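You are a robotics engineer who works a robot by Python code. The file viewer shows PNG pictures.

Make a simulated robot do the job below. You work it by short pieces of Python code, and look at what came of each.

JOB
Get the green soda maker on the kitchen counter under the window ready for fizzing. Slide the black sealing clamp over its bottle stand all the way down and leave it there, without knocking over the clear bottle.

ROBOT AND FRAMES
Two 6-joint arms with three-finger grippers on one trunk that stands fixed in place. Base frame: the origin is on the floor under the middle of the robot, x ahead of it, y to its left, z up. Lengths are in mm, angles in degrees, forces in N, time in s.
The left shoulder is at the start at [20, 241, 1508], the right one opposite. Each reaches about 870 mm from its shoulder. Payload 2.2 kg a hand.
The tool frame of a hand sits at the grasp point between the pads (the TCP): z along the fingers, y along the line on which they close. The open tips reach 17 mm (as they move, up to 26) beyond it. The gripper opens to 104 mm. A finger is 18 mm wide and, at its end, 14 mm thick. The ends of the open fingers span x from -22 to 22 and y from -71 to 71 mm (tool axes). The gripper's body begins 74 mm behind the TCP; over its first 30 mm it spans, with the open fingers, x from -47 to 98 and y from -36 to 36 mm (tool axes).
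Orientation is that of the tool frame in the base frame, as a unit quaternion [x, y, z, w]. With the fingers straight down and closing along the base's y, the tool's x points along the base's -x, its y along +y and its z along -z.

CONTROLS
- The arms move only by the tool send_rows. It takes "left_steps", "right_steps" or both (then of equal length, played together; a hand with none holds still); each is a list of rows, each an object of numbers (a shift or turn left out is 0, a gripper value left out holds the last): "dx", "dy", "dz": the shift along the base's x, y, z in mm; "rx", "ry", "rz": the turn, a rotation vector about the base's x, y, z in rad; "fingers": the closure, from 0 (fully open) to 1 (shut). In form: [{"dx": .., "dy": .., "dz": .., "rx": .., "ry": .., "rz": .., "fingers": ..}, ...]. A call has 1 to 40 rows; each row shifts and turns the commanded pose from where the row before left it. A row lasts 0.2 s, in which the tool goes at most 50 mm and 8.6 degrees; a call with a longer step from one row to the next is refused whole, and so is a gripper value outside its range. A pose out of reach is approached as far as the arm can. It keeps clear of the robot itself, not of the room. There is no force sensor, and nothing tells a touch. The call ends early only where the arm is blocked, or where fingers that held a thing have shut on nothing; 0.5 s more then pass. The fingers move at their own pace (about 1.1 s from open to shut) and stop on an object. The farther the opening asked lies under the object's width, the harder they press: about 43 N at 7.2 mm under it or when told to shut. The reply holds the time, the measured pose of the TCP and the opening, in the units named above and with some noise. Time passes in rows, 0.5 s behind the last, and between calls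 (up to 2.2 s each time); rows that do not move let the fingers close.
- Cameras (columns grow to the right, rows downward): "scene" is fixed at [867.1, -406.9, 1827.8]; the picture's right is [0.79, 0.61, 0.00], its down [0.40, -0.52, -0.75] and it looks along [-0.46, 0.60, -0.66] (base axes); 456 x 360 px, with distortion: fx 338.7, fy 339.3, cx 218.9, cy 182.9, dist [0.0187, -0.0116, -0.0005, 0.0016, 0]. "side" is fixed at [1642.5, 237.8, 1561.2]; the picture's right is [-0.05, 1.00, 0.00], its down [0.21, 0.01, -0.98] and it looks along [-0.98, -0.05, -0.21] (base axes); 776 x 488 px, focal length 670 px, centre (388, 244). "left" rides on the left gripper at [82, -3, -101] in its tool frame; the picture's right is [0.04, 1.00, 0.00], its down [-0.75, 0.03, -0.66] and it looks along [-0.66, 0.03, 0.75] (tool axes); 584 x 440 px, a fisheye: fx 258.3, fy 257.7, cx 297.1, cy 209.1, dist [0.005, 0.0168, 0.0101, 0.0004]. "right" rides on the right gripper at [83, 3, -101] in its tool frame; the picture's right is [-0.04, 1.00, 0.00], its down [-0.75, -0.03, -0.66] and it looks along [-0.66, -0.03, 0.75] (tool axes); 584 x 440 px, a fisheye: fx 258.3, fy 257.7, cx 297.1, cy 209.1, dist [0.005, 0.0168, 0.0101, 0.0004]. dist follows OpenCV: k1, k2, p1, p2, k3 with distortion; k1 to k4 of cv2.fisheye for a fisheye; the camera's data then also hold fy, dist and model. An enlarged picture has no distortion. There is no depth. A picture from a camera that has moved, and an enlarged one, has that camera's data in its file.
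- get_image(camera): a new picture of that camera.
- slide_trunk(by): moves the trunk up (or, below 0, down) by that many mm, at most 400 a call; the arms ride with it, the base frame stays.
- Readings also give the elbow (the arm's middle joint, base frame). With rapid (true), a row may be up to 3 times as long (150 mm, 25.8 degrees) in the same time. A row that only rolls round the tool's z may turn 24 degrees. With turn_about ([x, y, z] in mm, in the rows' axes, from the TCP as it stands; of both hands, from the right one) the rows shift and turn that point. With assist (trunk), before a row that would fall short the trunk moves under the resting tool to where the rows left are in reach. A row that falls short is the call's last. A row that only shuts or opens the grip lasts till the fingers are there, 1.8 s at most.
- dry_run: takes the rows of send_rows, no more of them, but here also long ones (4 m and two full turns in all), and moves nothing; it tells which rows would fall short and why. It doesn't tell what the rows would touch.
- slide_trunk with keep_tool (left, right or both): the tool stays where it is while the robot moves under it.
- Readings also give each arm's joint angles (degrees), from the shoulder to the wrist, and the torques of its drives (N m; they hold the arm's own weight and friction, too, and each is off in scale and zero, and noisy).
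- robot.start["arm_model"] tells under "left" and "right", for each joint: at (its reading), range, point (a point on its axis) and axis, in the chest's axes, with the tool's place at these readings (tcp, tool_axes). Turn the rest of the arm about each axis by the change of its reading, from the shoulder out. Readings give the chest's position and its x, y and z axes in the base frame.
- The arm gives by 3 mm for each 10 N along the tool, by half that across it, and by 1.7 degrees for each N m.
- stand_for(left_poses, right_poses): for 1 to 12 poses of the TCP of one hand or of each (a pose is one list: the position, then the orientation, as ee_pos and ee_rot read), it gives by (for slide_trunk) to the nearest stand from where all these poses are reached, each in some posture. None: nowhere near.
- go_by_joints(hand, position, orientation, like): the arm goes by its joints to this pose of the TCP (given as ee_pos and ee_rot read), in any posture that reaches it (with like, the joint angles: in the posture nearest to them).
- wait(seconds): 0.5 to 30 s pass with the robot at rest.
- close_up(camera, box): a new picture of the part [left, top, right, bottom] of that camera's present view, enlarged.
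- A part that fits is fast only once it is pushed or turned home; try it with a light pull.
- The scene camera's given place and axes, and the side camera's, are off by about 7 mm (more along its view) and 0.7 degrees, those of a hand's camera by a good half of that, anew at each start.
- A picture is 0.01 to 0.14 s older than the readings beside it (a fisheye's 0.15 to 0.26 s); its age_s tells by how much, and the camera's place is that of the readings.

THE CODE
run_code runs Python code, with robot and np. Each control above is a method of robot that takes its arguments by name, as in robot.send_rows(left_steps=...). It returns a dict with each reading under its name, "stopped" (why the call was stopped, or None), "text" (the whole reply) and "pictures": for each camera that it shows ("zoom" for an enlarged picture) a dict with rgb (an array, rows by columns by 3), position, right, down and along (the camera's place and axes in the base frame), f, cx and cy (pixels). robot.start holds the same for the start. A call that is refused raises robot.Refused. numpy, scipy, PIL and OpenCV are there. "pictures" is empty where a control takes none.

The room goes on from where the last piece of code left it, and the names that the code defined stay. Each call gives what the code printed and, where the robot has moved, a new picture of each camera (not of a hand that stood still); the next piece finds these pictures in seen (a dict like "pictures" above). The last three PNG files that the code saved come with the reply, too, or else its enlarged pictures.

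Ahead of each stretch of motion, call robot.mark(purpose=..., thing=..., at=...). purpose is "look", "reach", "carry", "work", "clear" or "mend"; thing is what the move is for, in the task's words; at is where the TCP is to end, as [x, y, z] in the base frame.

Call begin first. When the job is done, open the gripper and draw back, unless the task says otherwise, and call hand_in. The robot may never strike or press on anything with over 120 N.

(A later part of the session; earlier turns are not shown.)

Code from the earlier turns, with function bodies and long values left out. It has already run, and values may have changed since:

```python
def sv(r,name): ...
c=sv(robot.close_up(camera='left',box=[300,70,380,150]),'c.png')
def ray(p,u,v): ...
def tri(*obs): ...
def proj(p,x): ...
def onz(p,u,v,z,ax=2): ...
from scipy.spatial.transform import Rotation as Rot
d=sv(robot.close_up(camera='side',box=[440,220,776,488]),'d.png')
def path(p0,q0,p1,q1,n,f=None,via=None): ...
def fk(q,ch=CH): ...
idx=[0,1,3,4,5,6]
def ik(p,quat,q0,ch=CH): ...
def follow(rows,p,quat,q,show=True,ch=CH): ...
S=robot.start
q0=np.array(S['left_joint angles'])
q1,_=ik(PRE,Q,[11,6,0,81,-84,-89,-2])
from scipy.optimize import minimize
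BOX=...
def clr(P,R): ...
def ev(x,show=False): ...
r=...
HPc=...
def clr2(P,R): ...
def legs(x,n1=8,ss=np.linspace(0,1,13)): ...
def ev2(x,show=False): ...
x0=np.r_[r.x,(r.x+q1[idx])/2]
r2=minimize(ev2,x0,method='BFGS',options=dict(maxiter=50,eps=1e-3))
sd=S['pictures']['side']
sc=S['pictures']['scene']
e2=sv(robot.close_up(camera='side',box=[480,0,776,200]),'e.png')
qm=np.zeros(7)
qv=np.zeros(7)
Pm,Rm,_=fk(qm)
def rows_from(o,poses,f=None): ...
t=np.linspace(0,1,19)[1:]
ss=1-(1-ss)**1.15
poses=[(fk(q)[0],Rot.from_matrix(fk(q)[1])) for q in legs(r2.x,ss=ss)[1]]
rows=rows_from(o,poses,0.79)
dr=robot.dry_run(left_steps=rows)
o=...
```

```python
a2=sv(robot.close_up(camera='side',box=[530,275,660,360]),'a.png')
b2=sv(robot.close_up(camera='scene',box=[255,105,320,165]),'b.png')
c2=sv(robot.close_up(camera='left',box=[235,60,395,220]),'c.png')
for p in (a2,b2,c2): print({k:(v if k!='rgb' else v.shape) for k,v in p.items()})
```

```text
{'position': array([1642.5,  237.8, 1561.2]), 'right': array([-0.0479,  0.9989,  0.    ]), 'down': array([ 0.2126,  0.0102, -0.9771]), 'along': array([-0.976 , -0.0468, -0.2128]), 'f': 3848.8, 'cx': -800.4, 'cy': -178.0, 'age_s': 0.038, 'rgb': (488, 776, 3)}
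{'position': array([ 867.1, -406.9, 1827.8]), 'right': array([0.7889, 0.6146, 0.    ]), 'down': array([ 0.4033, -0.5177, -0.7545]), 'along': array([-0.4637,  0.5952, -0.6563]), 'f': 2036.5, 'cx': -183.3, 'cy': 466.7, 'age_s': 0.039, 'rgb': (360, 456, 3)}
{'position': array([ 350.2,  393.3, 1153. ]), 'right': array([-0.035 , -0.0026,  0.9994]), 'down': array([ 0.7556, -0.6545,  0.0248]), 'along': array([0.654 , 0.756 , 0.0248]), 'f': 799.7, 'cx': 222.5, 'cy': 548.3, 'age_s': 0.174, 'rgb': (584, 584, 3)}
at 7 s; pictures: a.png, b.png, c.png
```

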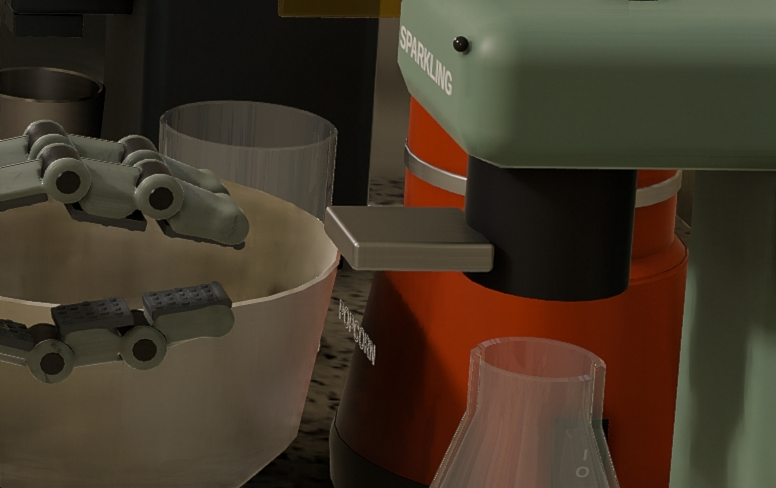

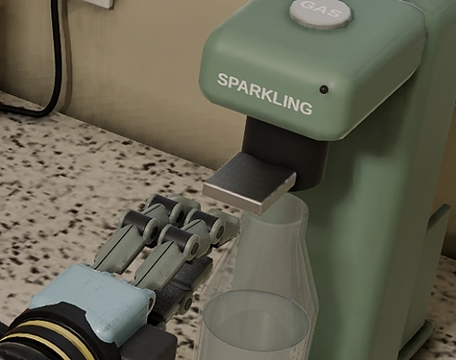

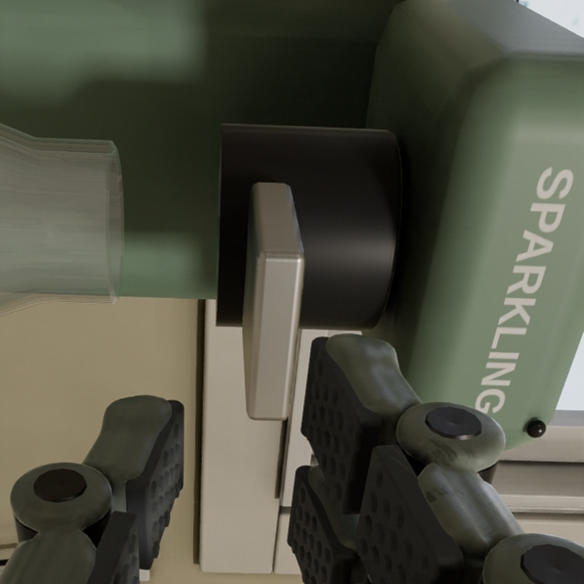

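```python
print('hand-hand',tri((c,116,338),(c2,303,257)),tri((c,104,476),(c2,289,418)))
print('hand-side',tri((a2,327,208),(c2,303,257)),tri((a2,356,244),(c2,289,418)),tri((a2,356,270),(c2,252,418)))
print('thumb tip side',onz(a2,230,302,440,0),onz(a2,216,283,422,0),'upper tip',onz(a2,243,249,453,0))
print('tab side',onz(a2,356,244,452,0),onz(a2,356,270,452,0),onz(a2,327,208,412,0))
print('thumb tip hand',onz(c2,183,402,422,0),'upper',onz(c2,313,340,409,0))
print('tab hand',onz(c2,303,257,558,1),onz(c2,259,257,558,1),onz(c2,289,418,558,1),onz(c2,251,418,558,1))
print('head front',onz(a2,398,60,395,0),onz(a2,467,150,470,0),onz(a2,505,166,474,0),'knuckle top',onz(a2,158,175,453,0),'tip top',onz(a2,238,207,450,0),'thumb low',onz(a2,228,334,438,0),onz(a2,143,372,440,0))
print('bottle profile',[onz(d,u,v,432,0) for u,v in((473,213),(472,228),(452,272),(450,390))])
print('clamp bottom/mouth by hand cam',onz(c2,220,225,595,1),onz(c2,122,220,598,1))
```

```text
hand-hand (array([ 410.2,  557.6, 1171.6]), [1.9, 1.9]) (array([ 448.6,  557.4, 1172.1]), [1.8, 1.8])
hand-side (array([ 410.7,  551.4, 1168.9]), [2.7, 2.7]) (array([ 448.3,  552. , 1169.3]), [3.0, 3.0]) (array([ 449. ,  552.5, 1160.8]), [3.0, 3.0])
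thumb tip side [ 440.   515.1 1143. ] [ 422.   514.3 1143.2] upper tip [ 453.   515.2 1165.4]
tab side [ 452.   551.  1167.4] [ 452.   551.6 1158.6] [ 412.   551.3 1166.4]
thumb tip hand [ 422.   514.8 1149. ] upper [ 409.   513.5 1170.1]
tab hand [ 412.4  558.  1172.3] [ 412.7  558.  1163.2] [ 451.   558.  1172.8] [ 451.3  558.  1163.8]
head front [ 395.   575.7 1212.6] [ 470.   578.6 1204.7] [ 474.   589.5 1200.9] knuckle top [ 453.   487.  1189.7] tip top [ 450.   513.5 1178.5] thumb low [ 438.   515.5 1131.3] [ 440.   488.4 1118.5]
bottle profile [array([ 432. ,  596. , 1123.1]), array([ 432. ,  596.2, 1106.7]), array([ 432. ,  579. , 1057.9]), array([432. , 585.7, 923.8])]
clamp bottom/mouth by hand cam [ 419.1  595.  1155.3] [ 419.7  598.  1130.8]
at 7 s; pictures: none, as the robot has not moved
```

```python
robot.mark(purpose='reach',thing='black sealing clamp',at=[431,556,1166.5])
rows=[dict(dy=y,dz=z) for y,z in((8,3),(15,3.3),(16,1.4),(13,0),(8.5,0))]
o=robot.send_rows(left_steps=rows);print(o['text'])
def look():
    a_=sv(robot.close_up(camera='side',box=[530,275,660,360]),'a.png')
    b_=sv(robot.close_up(camera='scene',box=[255,105,320,165]),'b.png')
    c_=sv(robot.close_up(camera='left',box=[215,60,415,260]),'c.png')
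    return a_,b_,c_
a3,b3,c3=look()
```

```text
clock: 8.3
left_ee_pos: [432.4, 553.3, 1163.9]
left_ee_rot: [0.002, 0.707, 0.707, -0.001]
left_grip_width: 21.7
left_joint angles: [11.3, 13.5, 0.0, 79.7, -76.7, -87.6, -1.5]
left_joint torques: [12.8, 6.87, -0.95, 9.04, -1.93, 0.13, -0.03]
left_elbow: [115.2, 322.6, 1186.8]
right_ee_pos: [515.5, -241.1, 1116.9]
right_ee_rot: [-0.001, 1.0, -0.001, 0.0]
right_grip_width: 103.9
right_joint angles: [29.4, 0.0, 0.0, 85.6, 0.0, -114.9, 0.0]
right_joint torques: [17.69, -1.35, 0.01, 8.17, 0.09, 0.04, -0.06]
right_elbow: [213.3, -240.8, 1227.6]
left joints allow a turn about the tool's z of: [170.0, -170.0]
trunk travel left (down, up): [-700.0, 42.0]
chest position: [0.6, -0.5, 1508.4]
chest axes: [[1.0, 0.0, -0.0008], [0.0, 1.0, 0.0], [0.0008, 0.0, 1.0]]
at 8 s; pictures: scene, left, side, a.png, b.png, c.png
```

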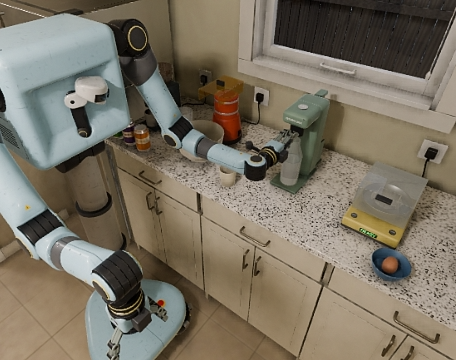

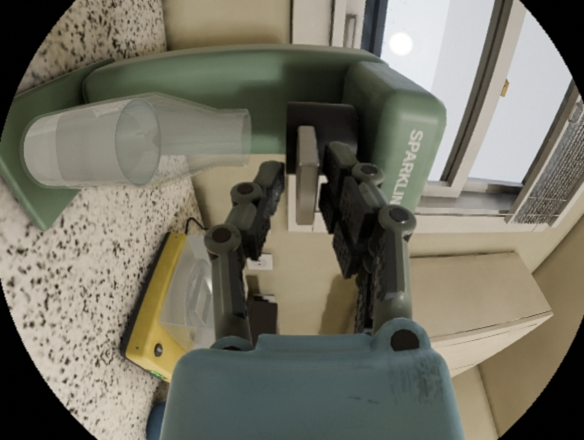

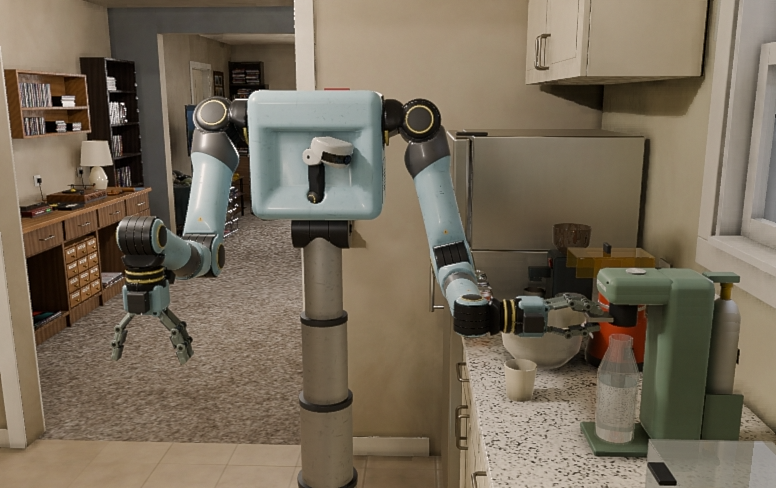

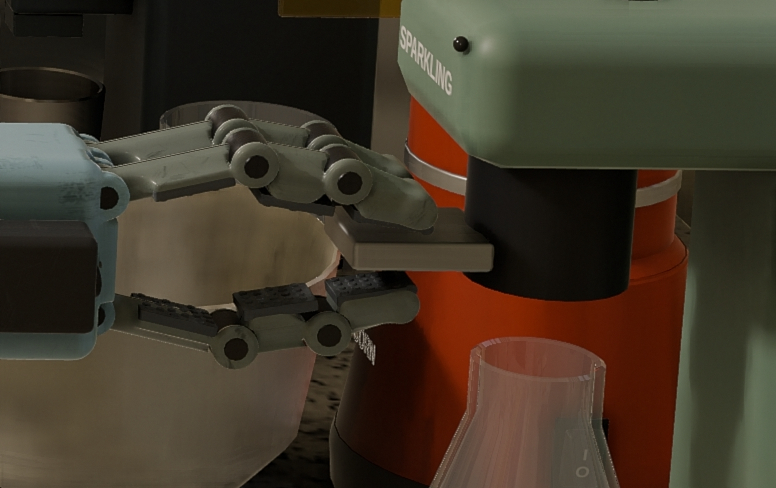

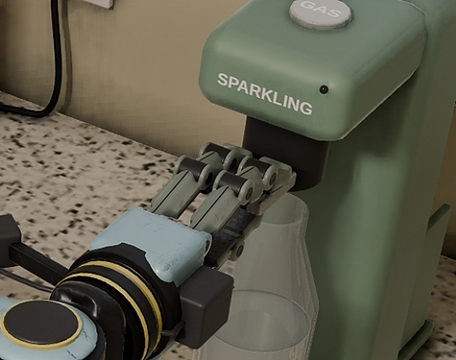

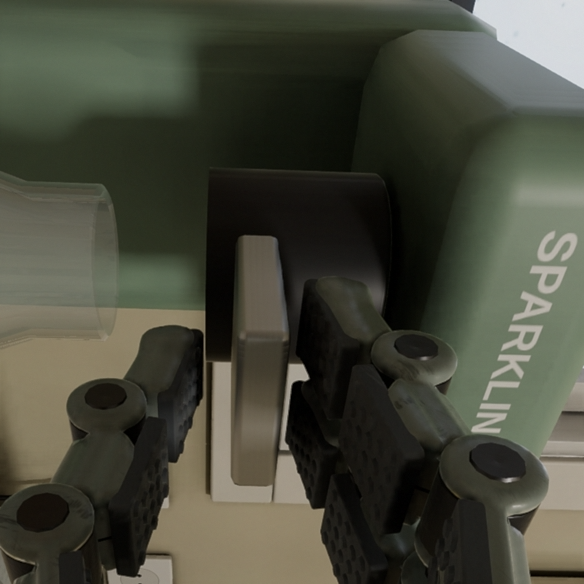

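```python
robot.mark(purpose='work',thing='black sealing clamp',at=[432,554,1141])
rows=[dict(fingers=0.96)]+[dict(dz=z) for z in(-2,-4,-5,-5,-4,-3,-2)]
o=robot.send_rows(left_steps=rows);print(o['text'])
a4,b4,c4=look()
```

```text
clock: 10.6
left_ee_pos: [433.1, 554.0, 1140.3]
left_ee_rot: [0.002, 0.707, 0.708, -0.001]
left_grip_width: 11.4
left_joint angles: [11.9, 12.8, 0.0, 74.8, -77.7, -86.7, 2.8]
left_joint torques: [11.79, 6.98, -0.77, 7.72, -1.37, -0.25, -0.1]
left_elbow: [120.2, 315.7, 1188.9]
right_ee_pos: [515.2, -241.3, 1117.2]
right_ee_rot: [-0.001, 1.0, -0.001, 0.0]
right_grip_width: 103.9
right_joint angles: [29.4, 0.0, 0.0, 85.6, 0.0, -114.9, 0.0]
right_joint torques: [17.28, 0.18, 0.34, 8.23, 0.23, 0.02, -0.08]
right_elbow: [213.3, -240.8, 1227.6]
left joints allow a turn about the tool's z of: [170.0, -170.0]
trunk travel left (down, up): [-700.0, 42.0]
chest position: [0.6, -0.6, 1506.3]
chest axes: [[1.0, 0.0, -0.0009], [0.0, 1.0, 0.0004], [0.0009, -0.0004, 1.0]]
at 11 s; pictures: scene, left, side, a.png, b.png, c.png
```

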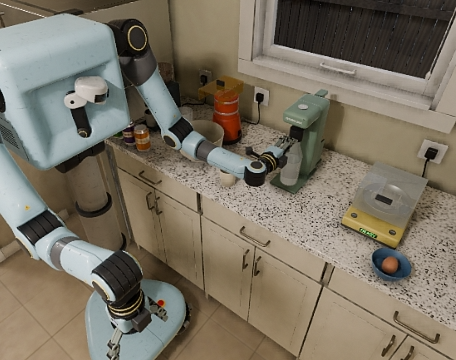

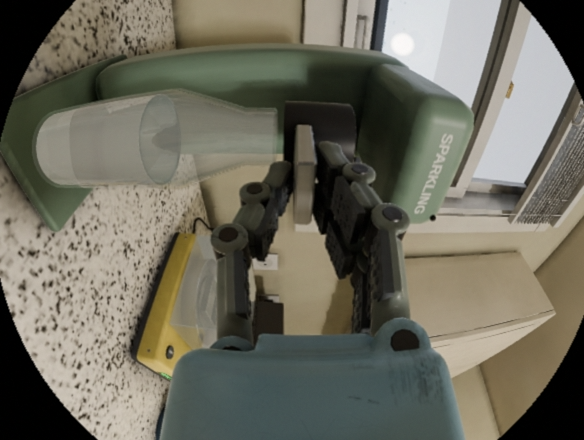

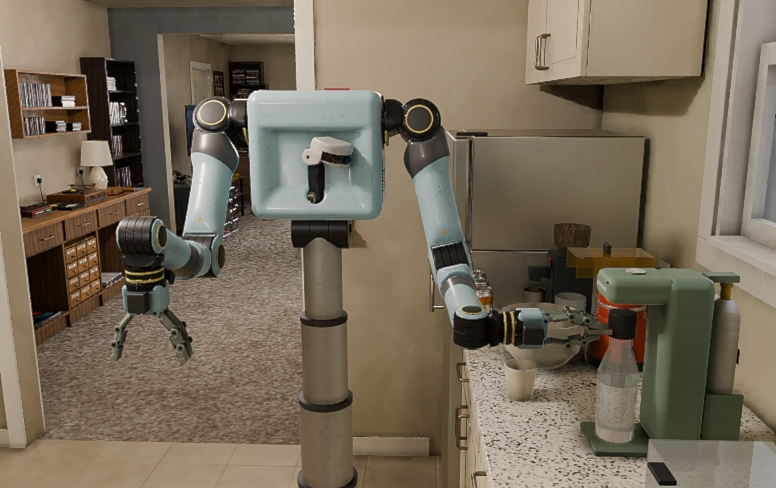

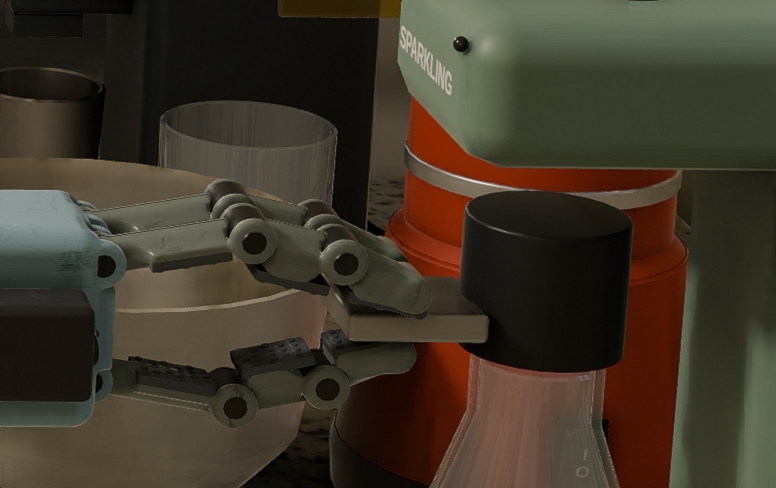

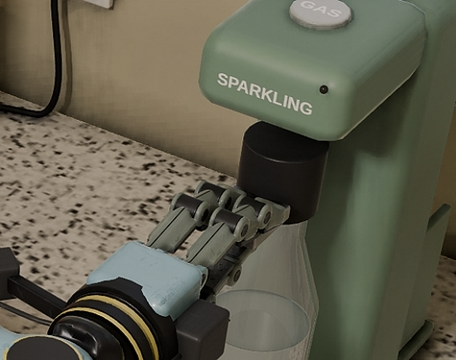

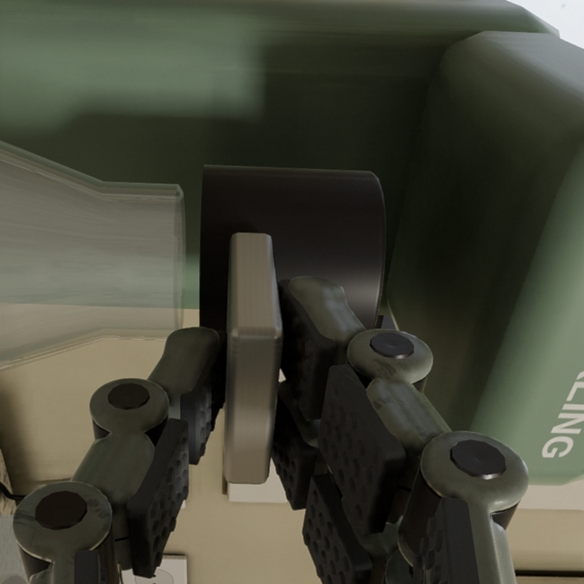

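```python
print('tab',onz(a2,492,270,452,0),onz(a4,487,342,452,0))
robot.mark(purpose='work',thing='black sealing clamp',at=[433,554,1134])
o=robot.send_rows(left_steps=[dict(dz=z) for z in(-2.5,-2.5,-1.5)]);print(o['text'])
a5,b5,c5=look()
```

```text
tab [ 452.   594.5 1159.3] [ 452.   594.6 1135.1]
clock: 11.5
left_ee_pos: [434.5, 553.3, 1137.5]
left_ee_rot: [0.001, 0.705, 0.709, -0.001]
left_grip_width: 11.4
left_joint angles: [12.1, 12.7, 0.0, 73.6, -78.1, -86.5, 3.8]
left_joint torques: [9.82, 5.62, -0.92, 5.87, 0.01, -0.28, 0.03]
left_elbow: [118.1, 318.5, 1186.2]
right_ee_pos: [515.0, -241.8, 1117.3]
right_ee_rot: [-0.001, 1.0, -0.001, 0.0]
right_grip_width: 103.9
right_joint angles: [29.4, 0.0, 0.0, 85.6, 0.0, -114.9, 0.0]
right_joint torques: [16.76, -0.58, 0.37, 7.77, 0.18, 0.09, 0.04]
right_elbow: [213.3, -240.8, 1227.6]
left joints allow a turn about the tool's z of: [170.0, -160.0]
trunk travel left (down, up): [-700.0, 42.0]
chest position: [-0.5, -0.8, 1508.0]
chest axes: [[1.0, 0.0001, -0.0005], [-0.0001, 1.0, 0.0008], [0.0005, -0.0008, 1.0]]
at 11 s; pictures: scene, left, side, a.png, b.png, c.png
```

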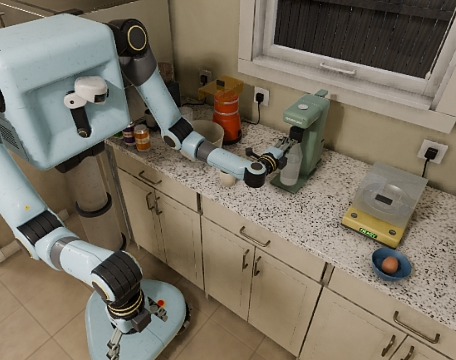

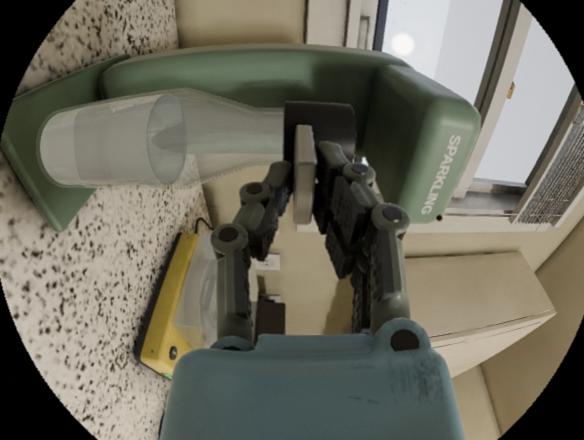

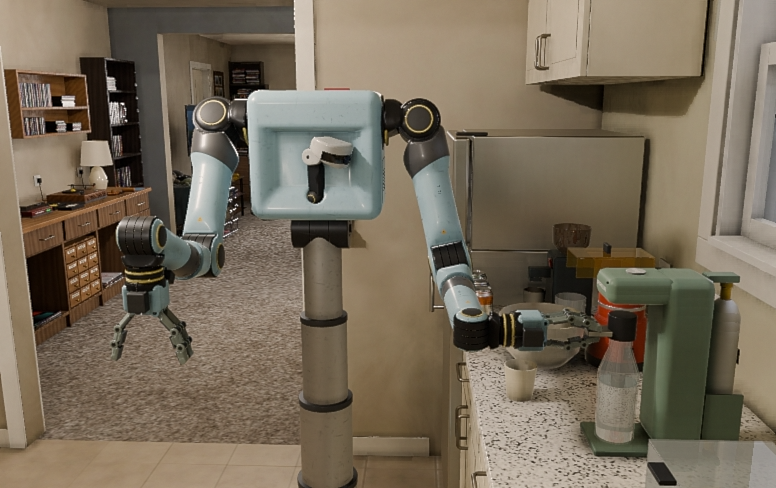

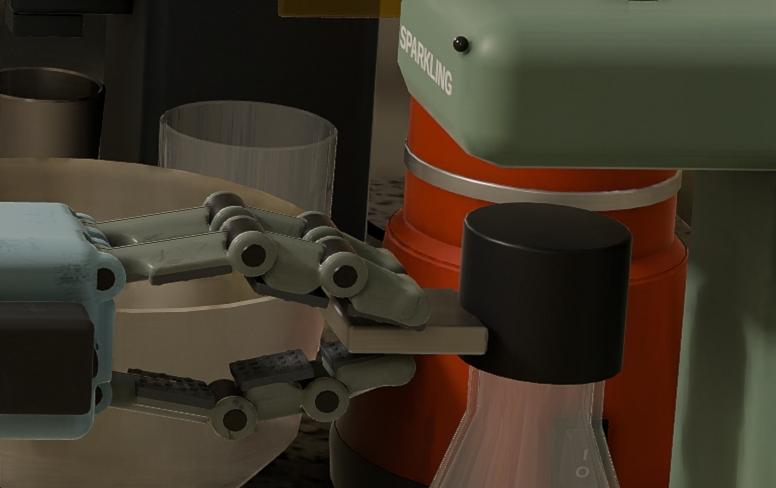

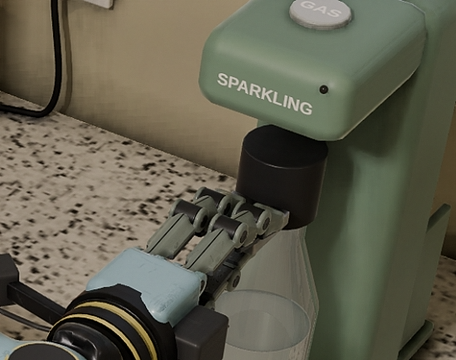

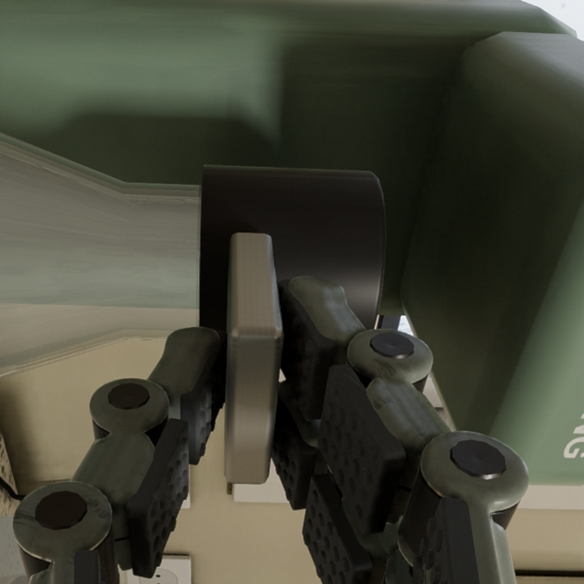

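```python
robot.mark(purpose='work',thing='black sealing clamp',at=[434,553,1135])
o=robot.send_rows(left_steps=[dict(dz=z) for z in(-1.5,-1.5)]);print(o['text'])
a6,b6,c6=look()
import cv2
def shift(p,q,box):
    l,t,r_,b_=box
    T=cv2.cvtColor(p['rgb'][t:b_,l:r_],cv2.COLOR_RGB2GRAY);I=cv2.cvtColor(q['rgb'][t-20:b_+20,l-20:r_+20],cv2.COLOR_RGB2GRAY)
    m=cv2.matchTemplate(I,T,cv2.TM_CCOEFF_NORMED);_,v,_,loc=cv2.minMaxLoc(m);return loc[0]-20,loc[1]-20,round(v,3)
print('clamp shift px (3 px/mm)',shift(a5,a6,(445,215,620,380)),'head',shift(a5,a6,(395,25,520,170)))
```

```text
clock: 11.9
left_ee_pos: [434.5, 553.3, 1137.4]
left_ee_rot: [0.001, 0.704, 0.71, -0.001]
left_grip_width: 11.4
left_joint angles: [12.1, 12.7, 0.0, 73.5, -78.3, -86.5, 4.0]
left_joint torques: [7.75, 3.01, -0.84, 4.38, 1.0, -0.29, 0.08]
left_elbow: [120.0, 316.7, 1191.1]
right_ee_pos: [515.0, -241.6, 1117.2]
right_ee_rot: [-0.001, 1.0, -0.001, 0.0]
right_grip_width: 103.9
right_joint angles: [29.4, 0.0, 0.0, 85.6, 0.0, -114.9, 0.0]
right_joint torques: [16.69, 0.03, -0.17, 7.24, 0.17, 0.07, -0.01]
right_elbow: [213.3, -240.8, 1227.6]
left joints allow a turn about the tool's z of: [170.0, -160.0]
trunk travel left (down, up): [-700.0, 42.0]
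chest position: [-0.4, -0.7, 1508.0]
chest axes: [[1.0, 0.0, -0.0006], [0.0, 1.0, 0.0007], [0.0006, -0.0007, 1.0]]
clamp shift px (3 px/mm) (0, 0, 0.998) head (0, 0, 0.999)
at 12 s; pictures: scene, side, a.png, b.png, c.png
```

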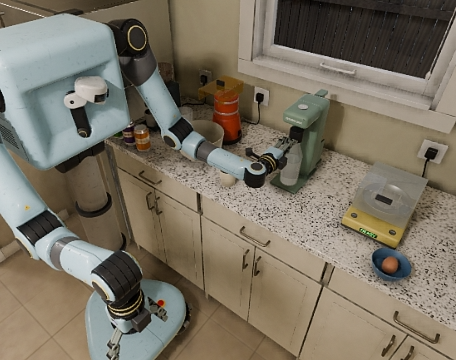

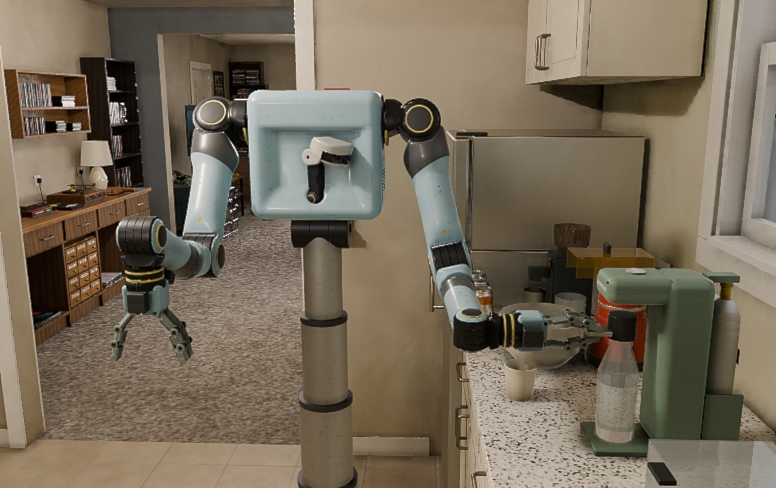

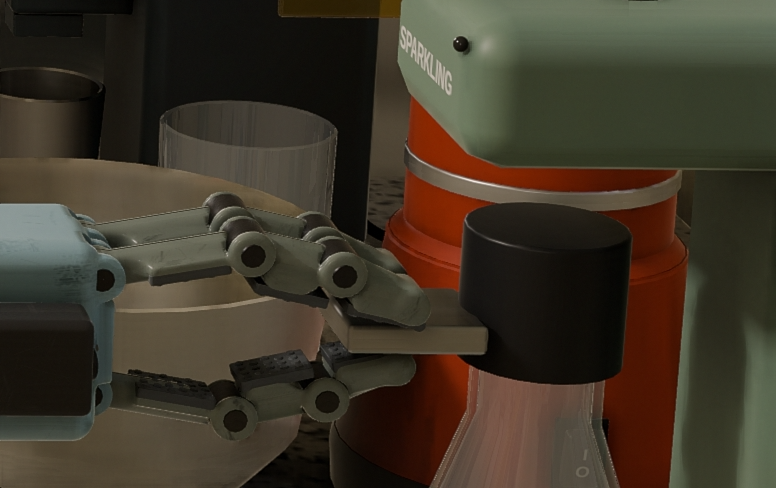

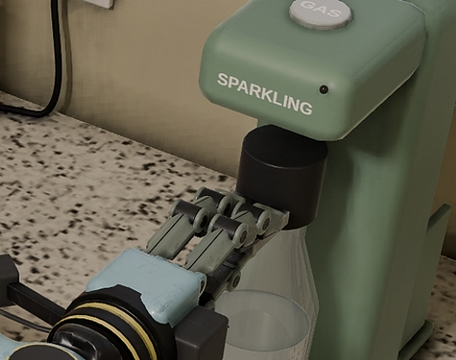

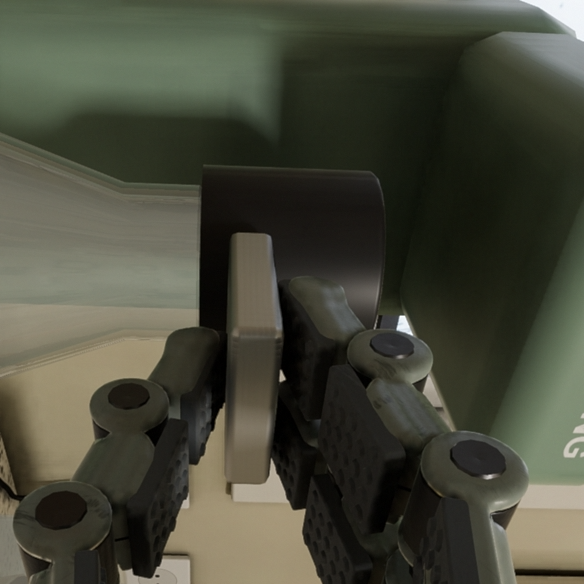

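```python
robot.mark(purpose='clear',thing='black sealing clamp',at=[433,444,1136])
rows=[dict(dz=2,fingers=0.65),dict(dz=1.5,fingers=0.65),dict(dz=1,dy=-1,fingers=0.65),dict(dy=-7),dict(dy=-16),dict(dy=-22,fingers=0.0),dict(dy=-24),dict(dy=-20),dict(dy=-13),dict(dy=-7)]
dr=robot.dry_run(left_steps=rows);print(dr['text'])
if 'every row' in dr['text']:
    o=robot.send_rows(left_steps=rows);print(o['text'])
a7,b7,c7=look()
print('clamp shift px',shift(a6,a7,(445,215,620,380)),'head vs start',shift(a2,a7,(395,25,520,170)),'bottle',shift(a2,a7,(430,395,640,465)))
```

```text
every row is in reach
clock: 14.3
left_ee_pos: [432.4, 443.7, 1135.1]
left_ee_rot: [0.002, 0.704, 0.71, -0.001]
left_grip_width: 103.5
left_joint angles: [11.1, -1.2, 0.0, 76.5, -91.6, -90.3, 2.2]
left_joint torques: [13.2, 2.37, -0.95, 8.56, -1.97, 0.02, 0.07]
left_elbow: [116.4, 233.3, 1176.0]
right_ee_pos: [515.2, -241.1, 1117.3]
right_ee_rot: [-0.001, 1.0, -0.001, 0.0]
right_grip_width: 103.9
right_joint angles: [29.4, 0.0, 0.0, 85.6, 0.0, -115.0, 0.0]
right_joint torques: [16.97, -0.03, 0.38, 7.94, 0.28, 0.02, -0.08]
right_elbow: [213.3, -240.8, 1227.6]
left joints allow a turn about the tool's z of: [170.0, -170.0]
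trunk travel left (down, up): [-700.0, 42.0]
chest position: [0.4, -0.5, 1508.1]
chest axes: [[1.0, 0.0, -0.0009], [0.0, 1.0, 0.0001], [0.0009, -0.0001, 1.0]]
clamp shift px (0, 0, 0.995) head vs start (0, 0, 0.985) bottle (0, 0, 0.998)
at 14 s; pictures: scene, left, side, a.png, b.png, c.png
```

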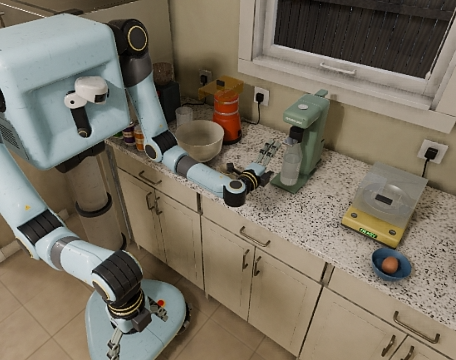

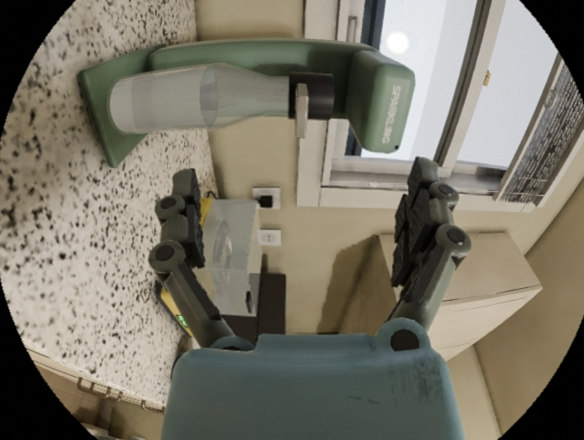

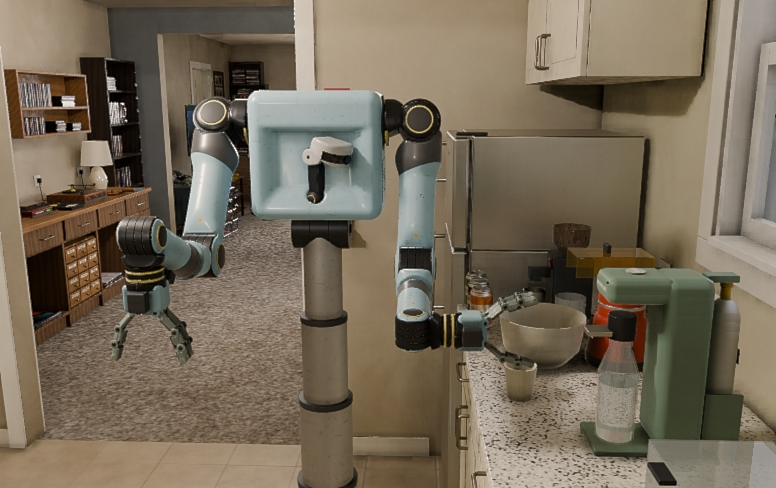

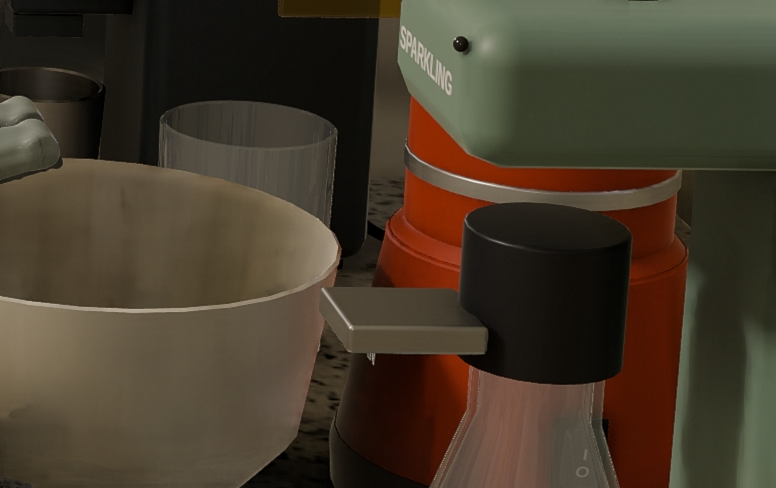

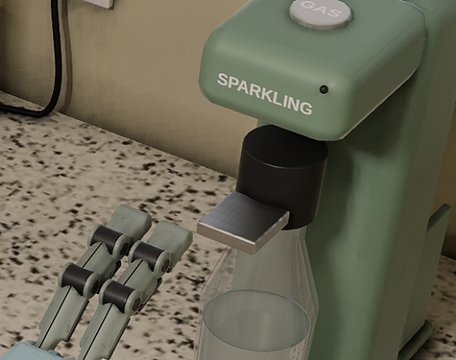

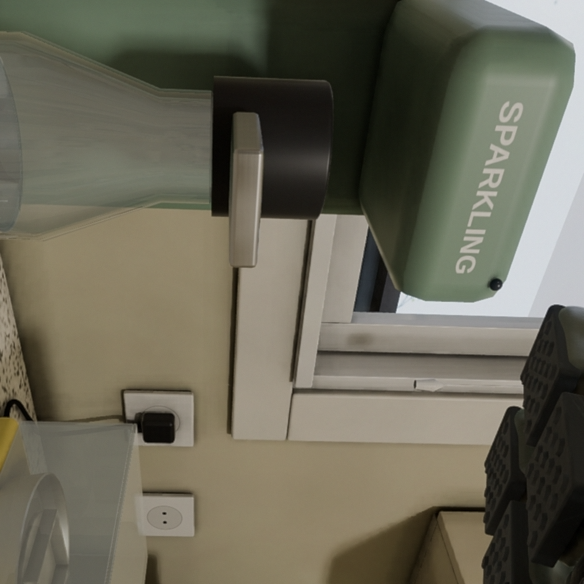

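Request:
hand_in()

```text
Handed in.
```

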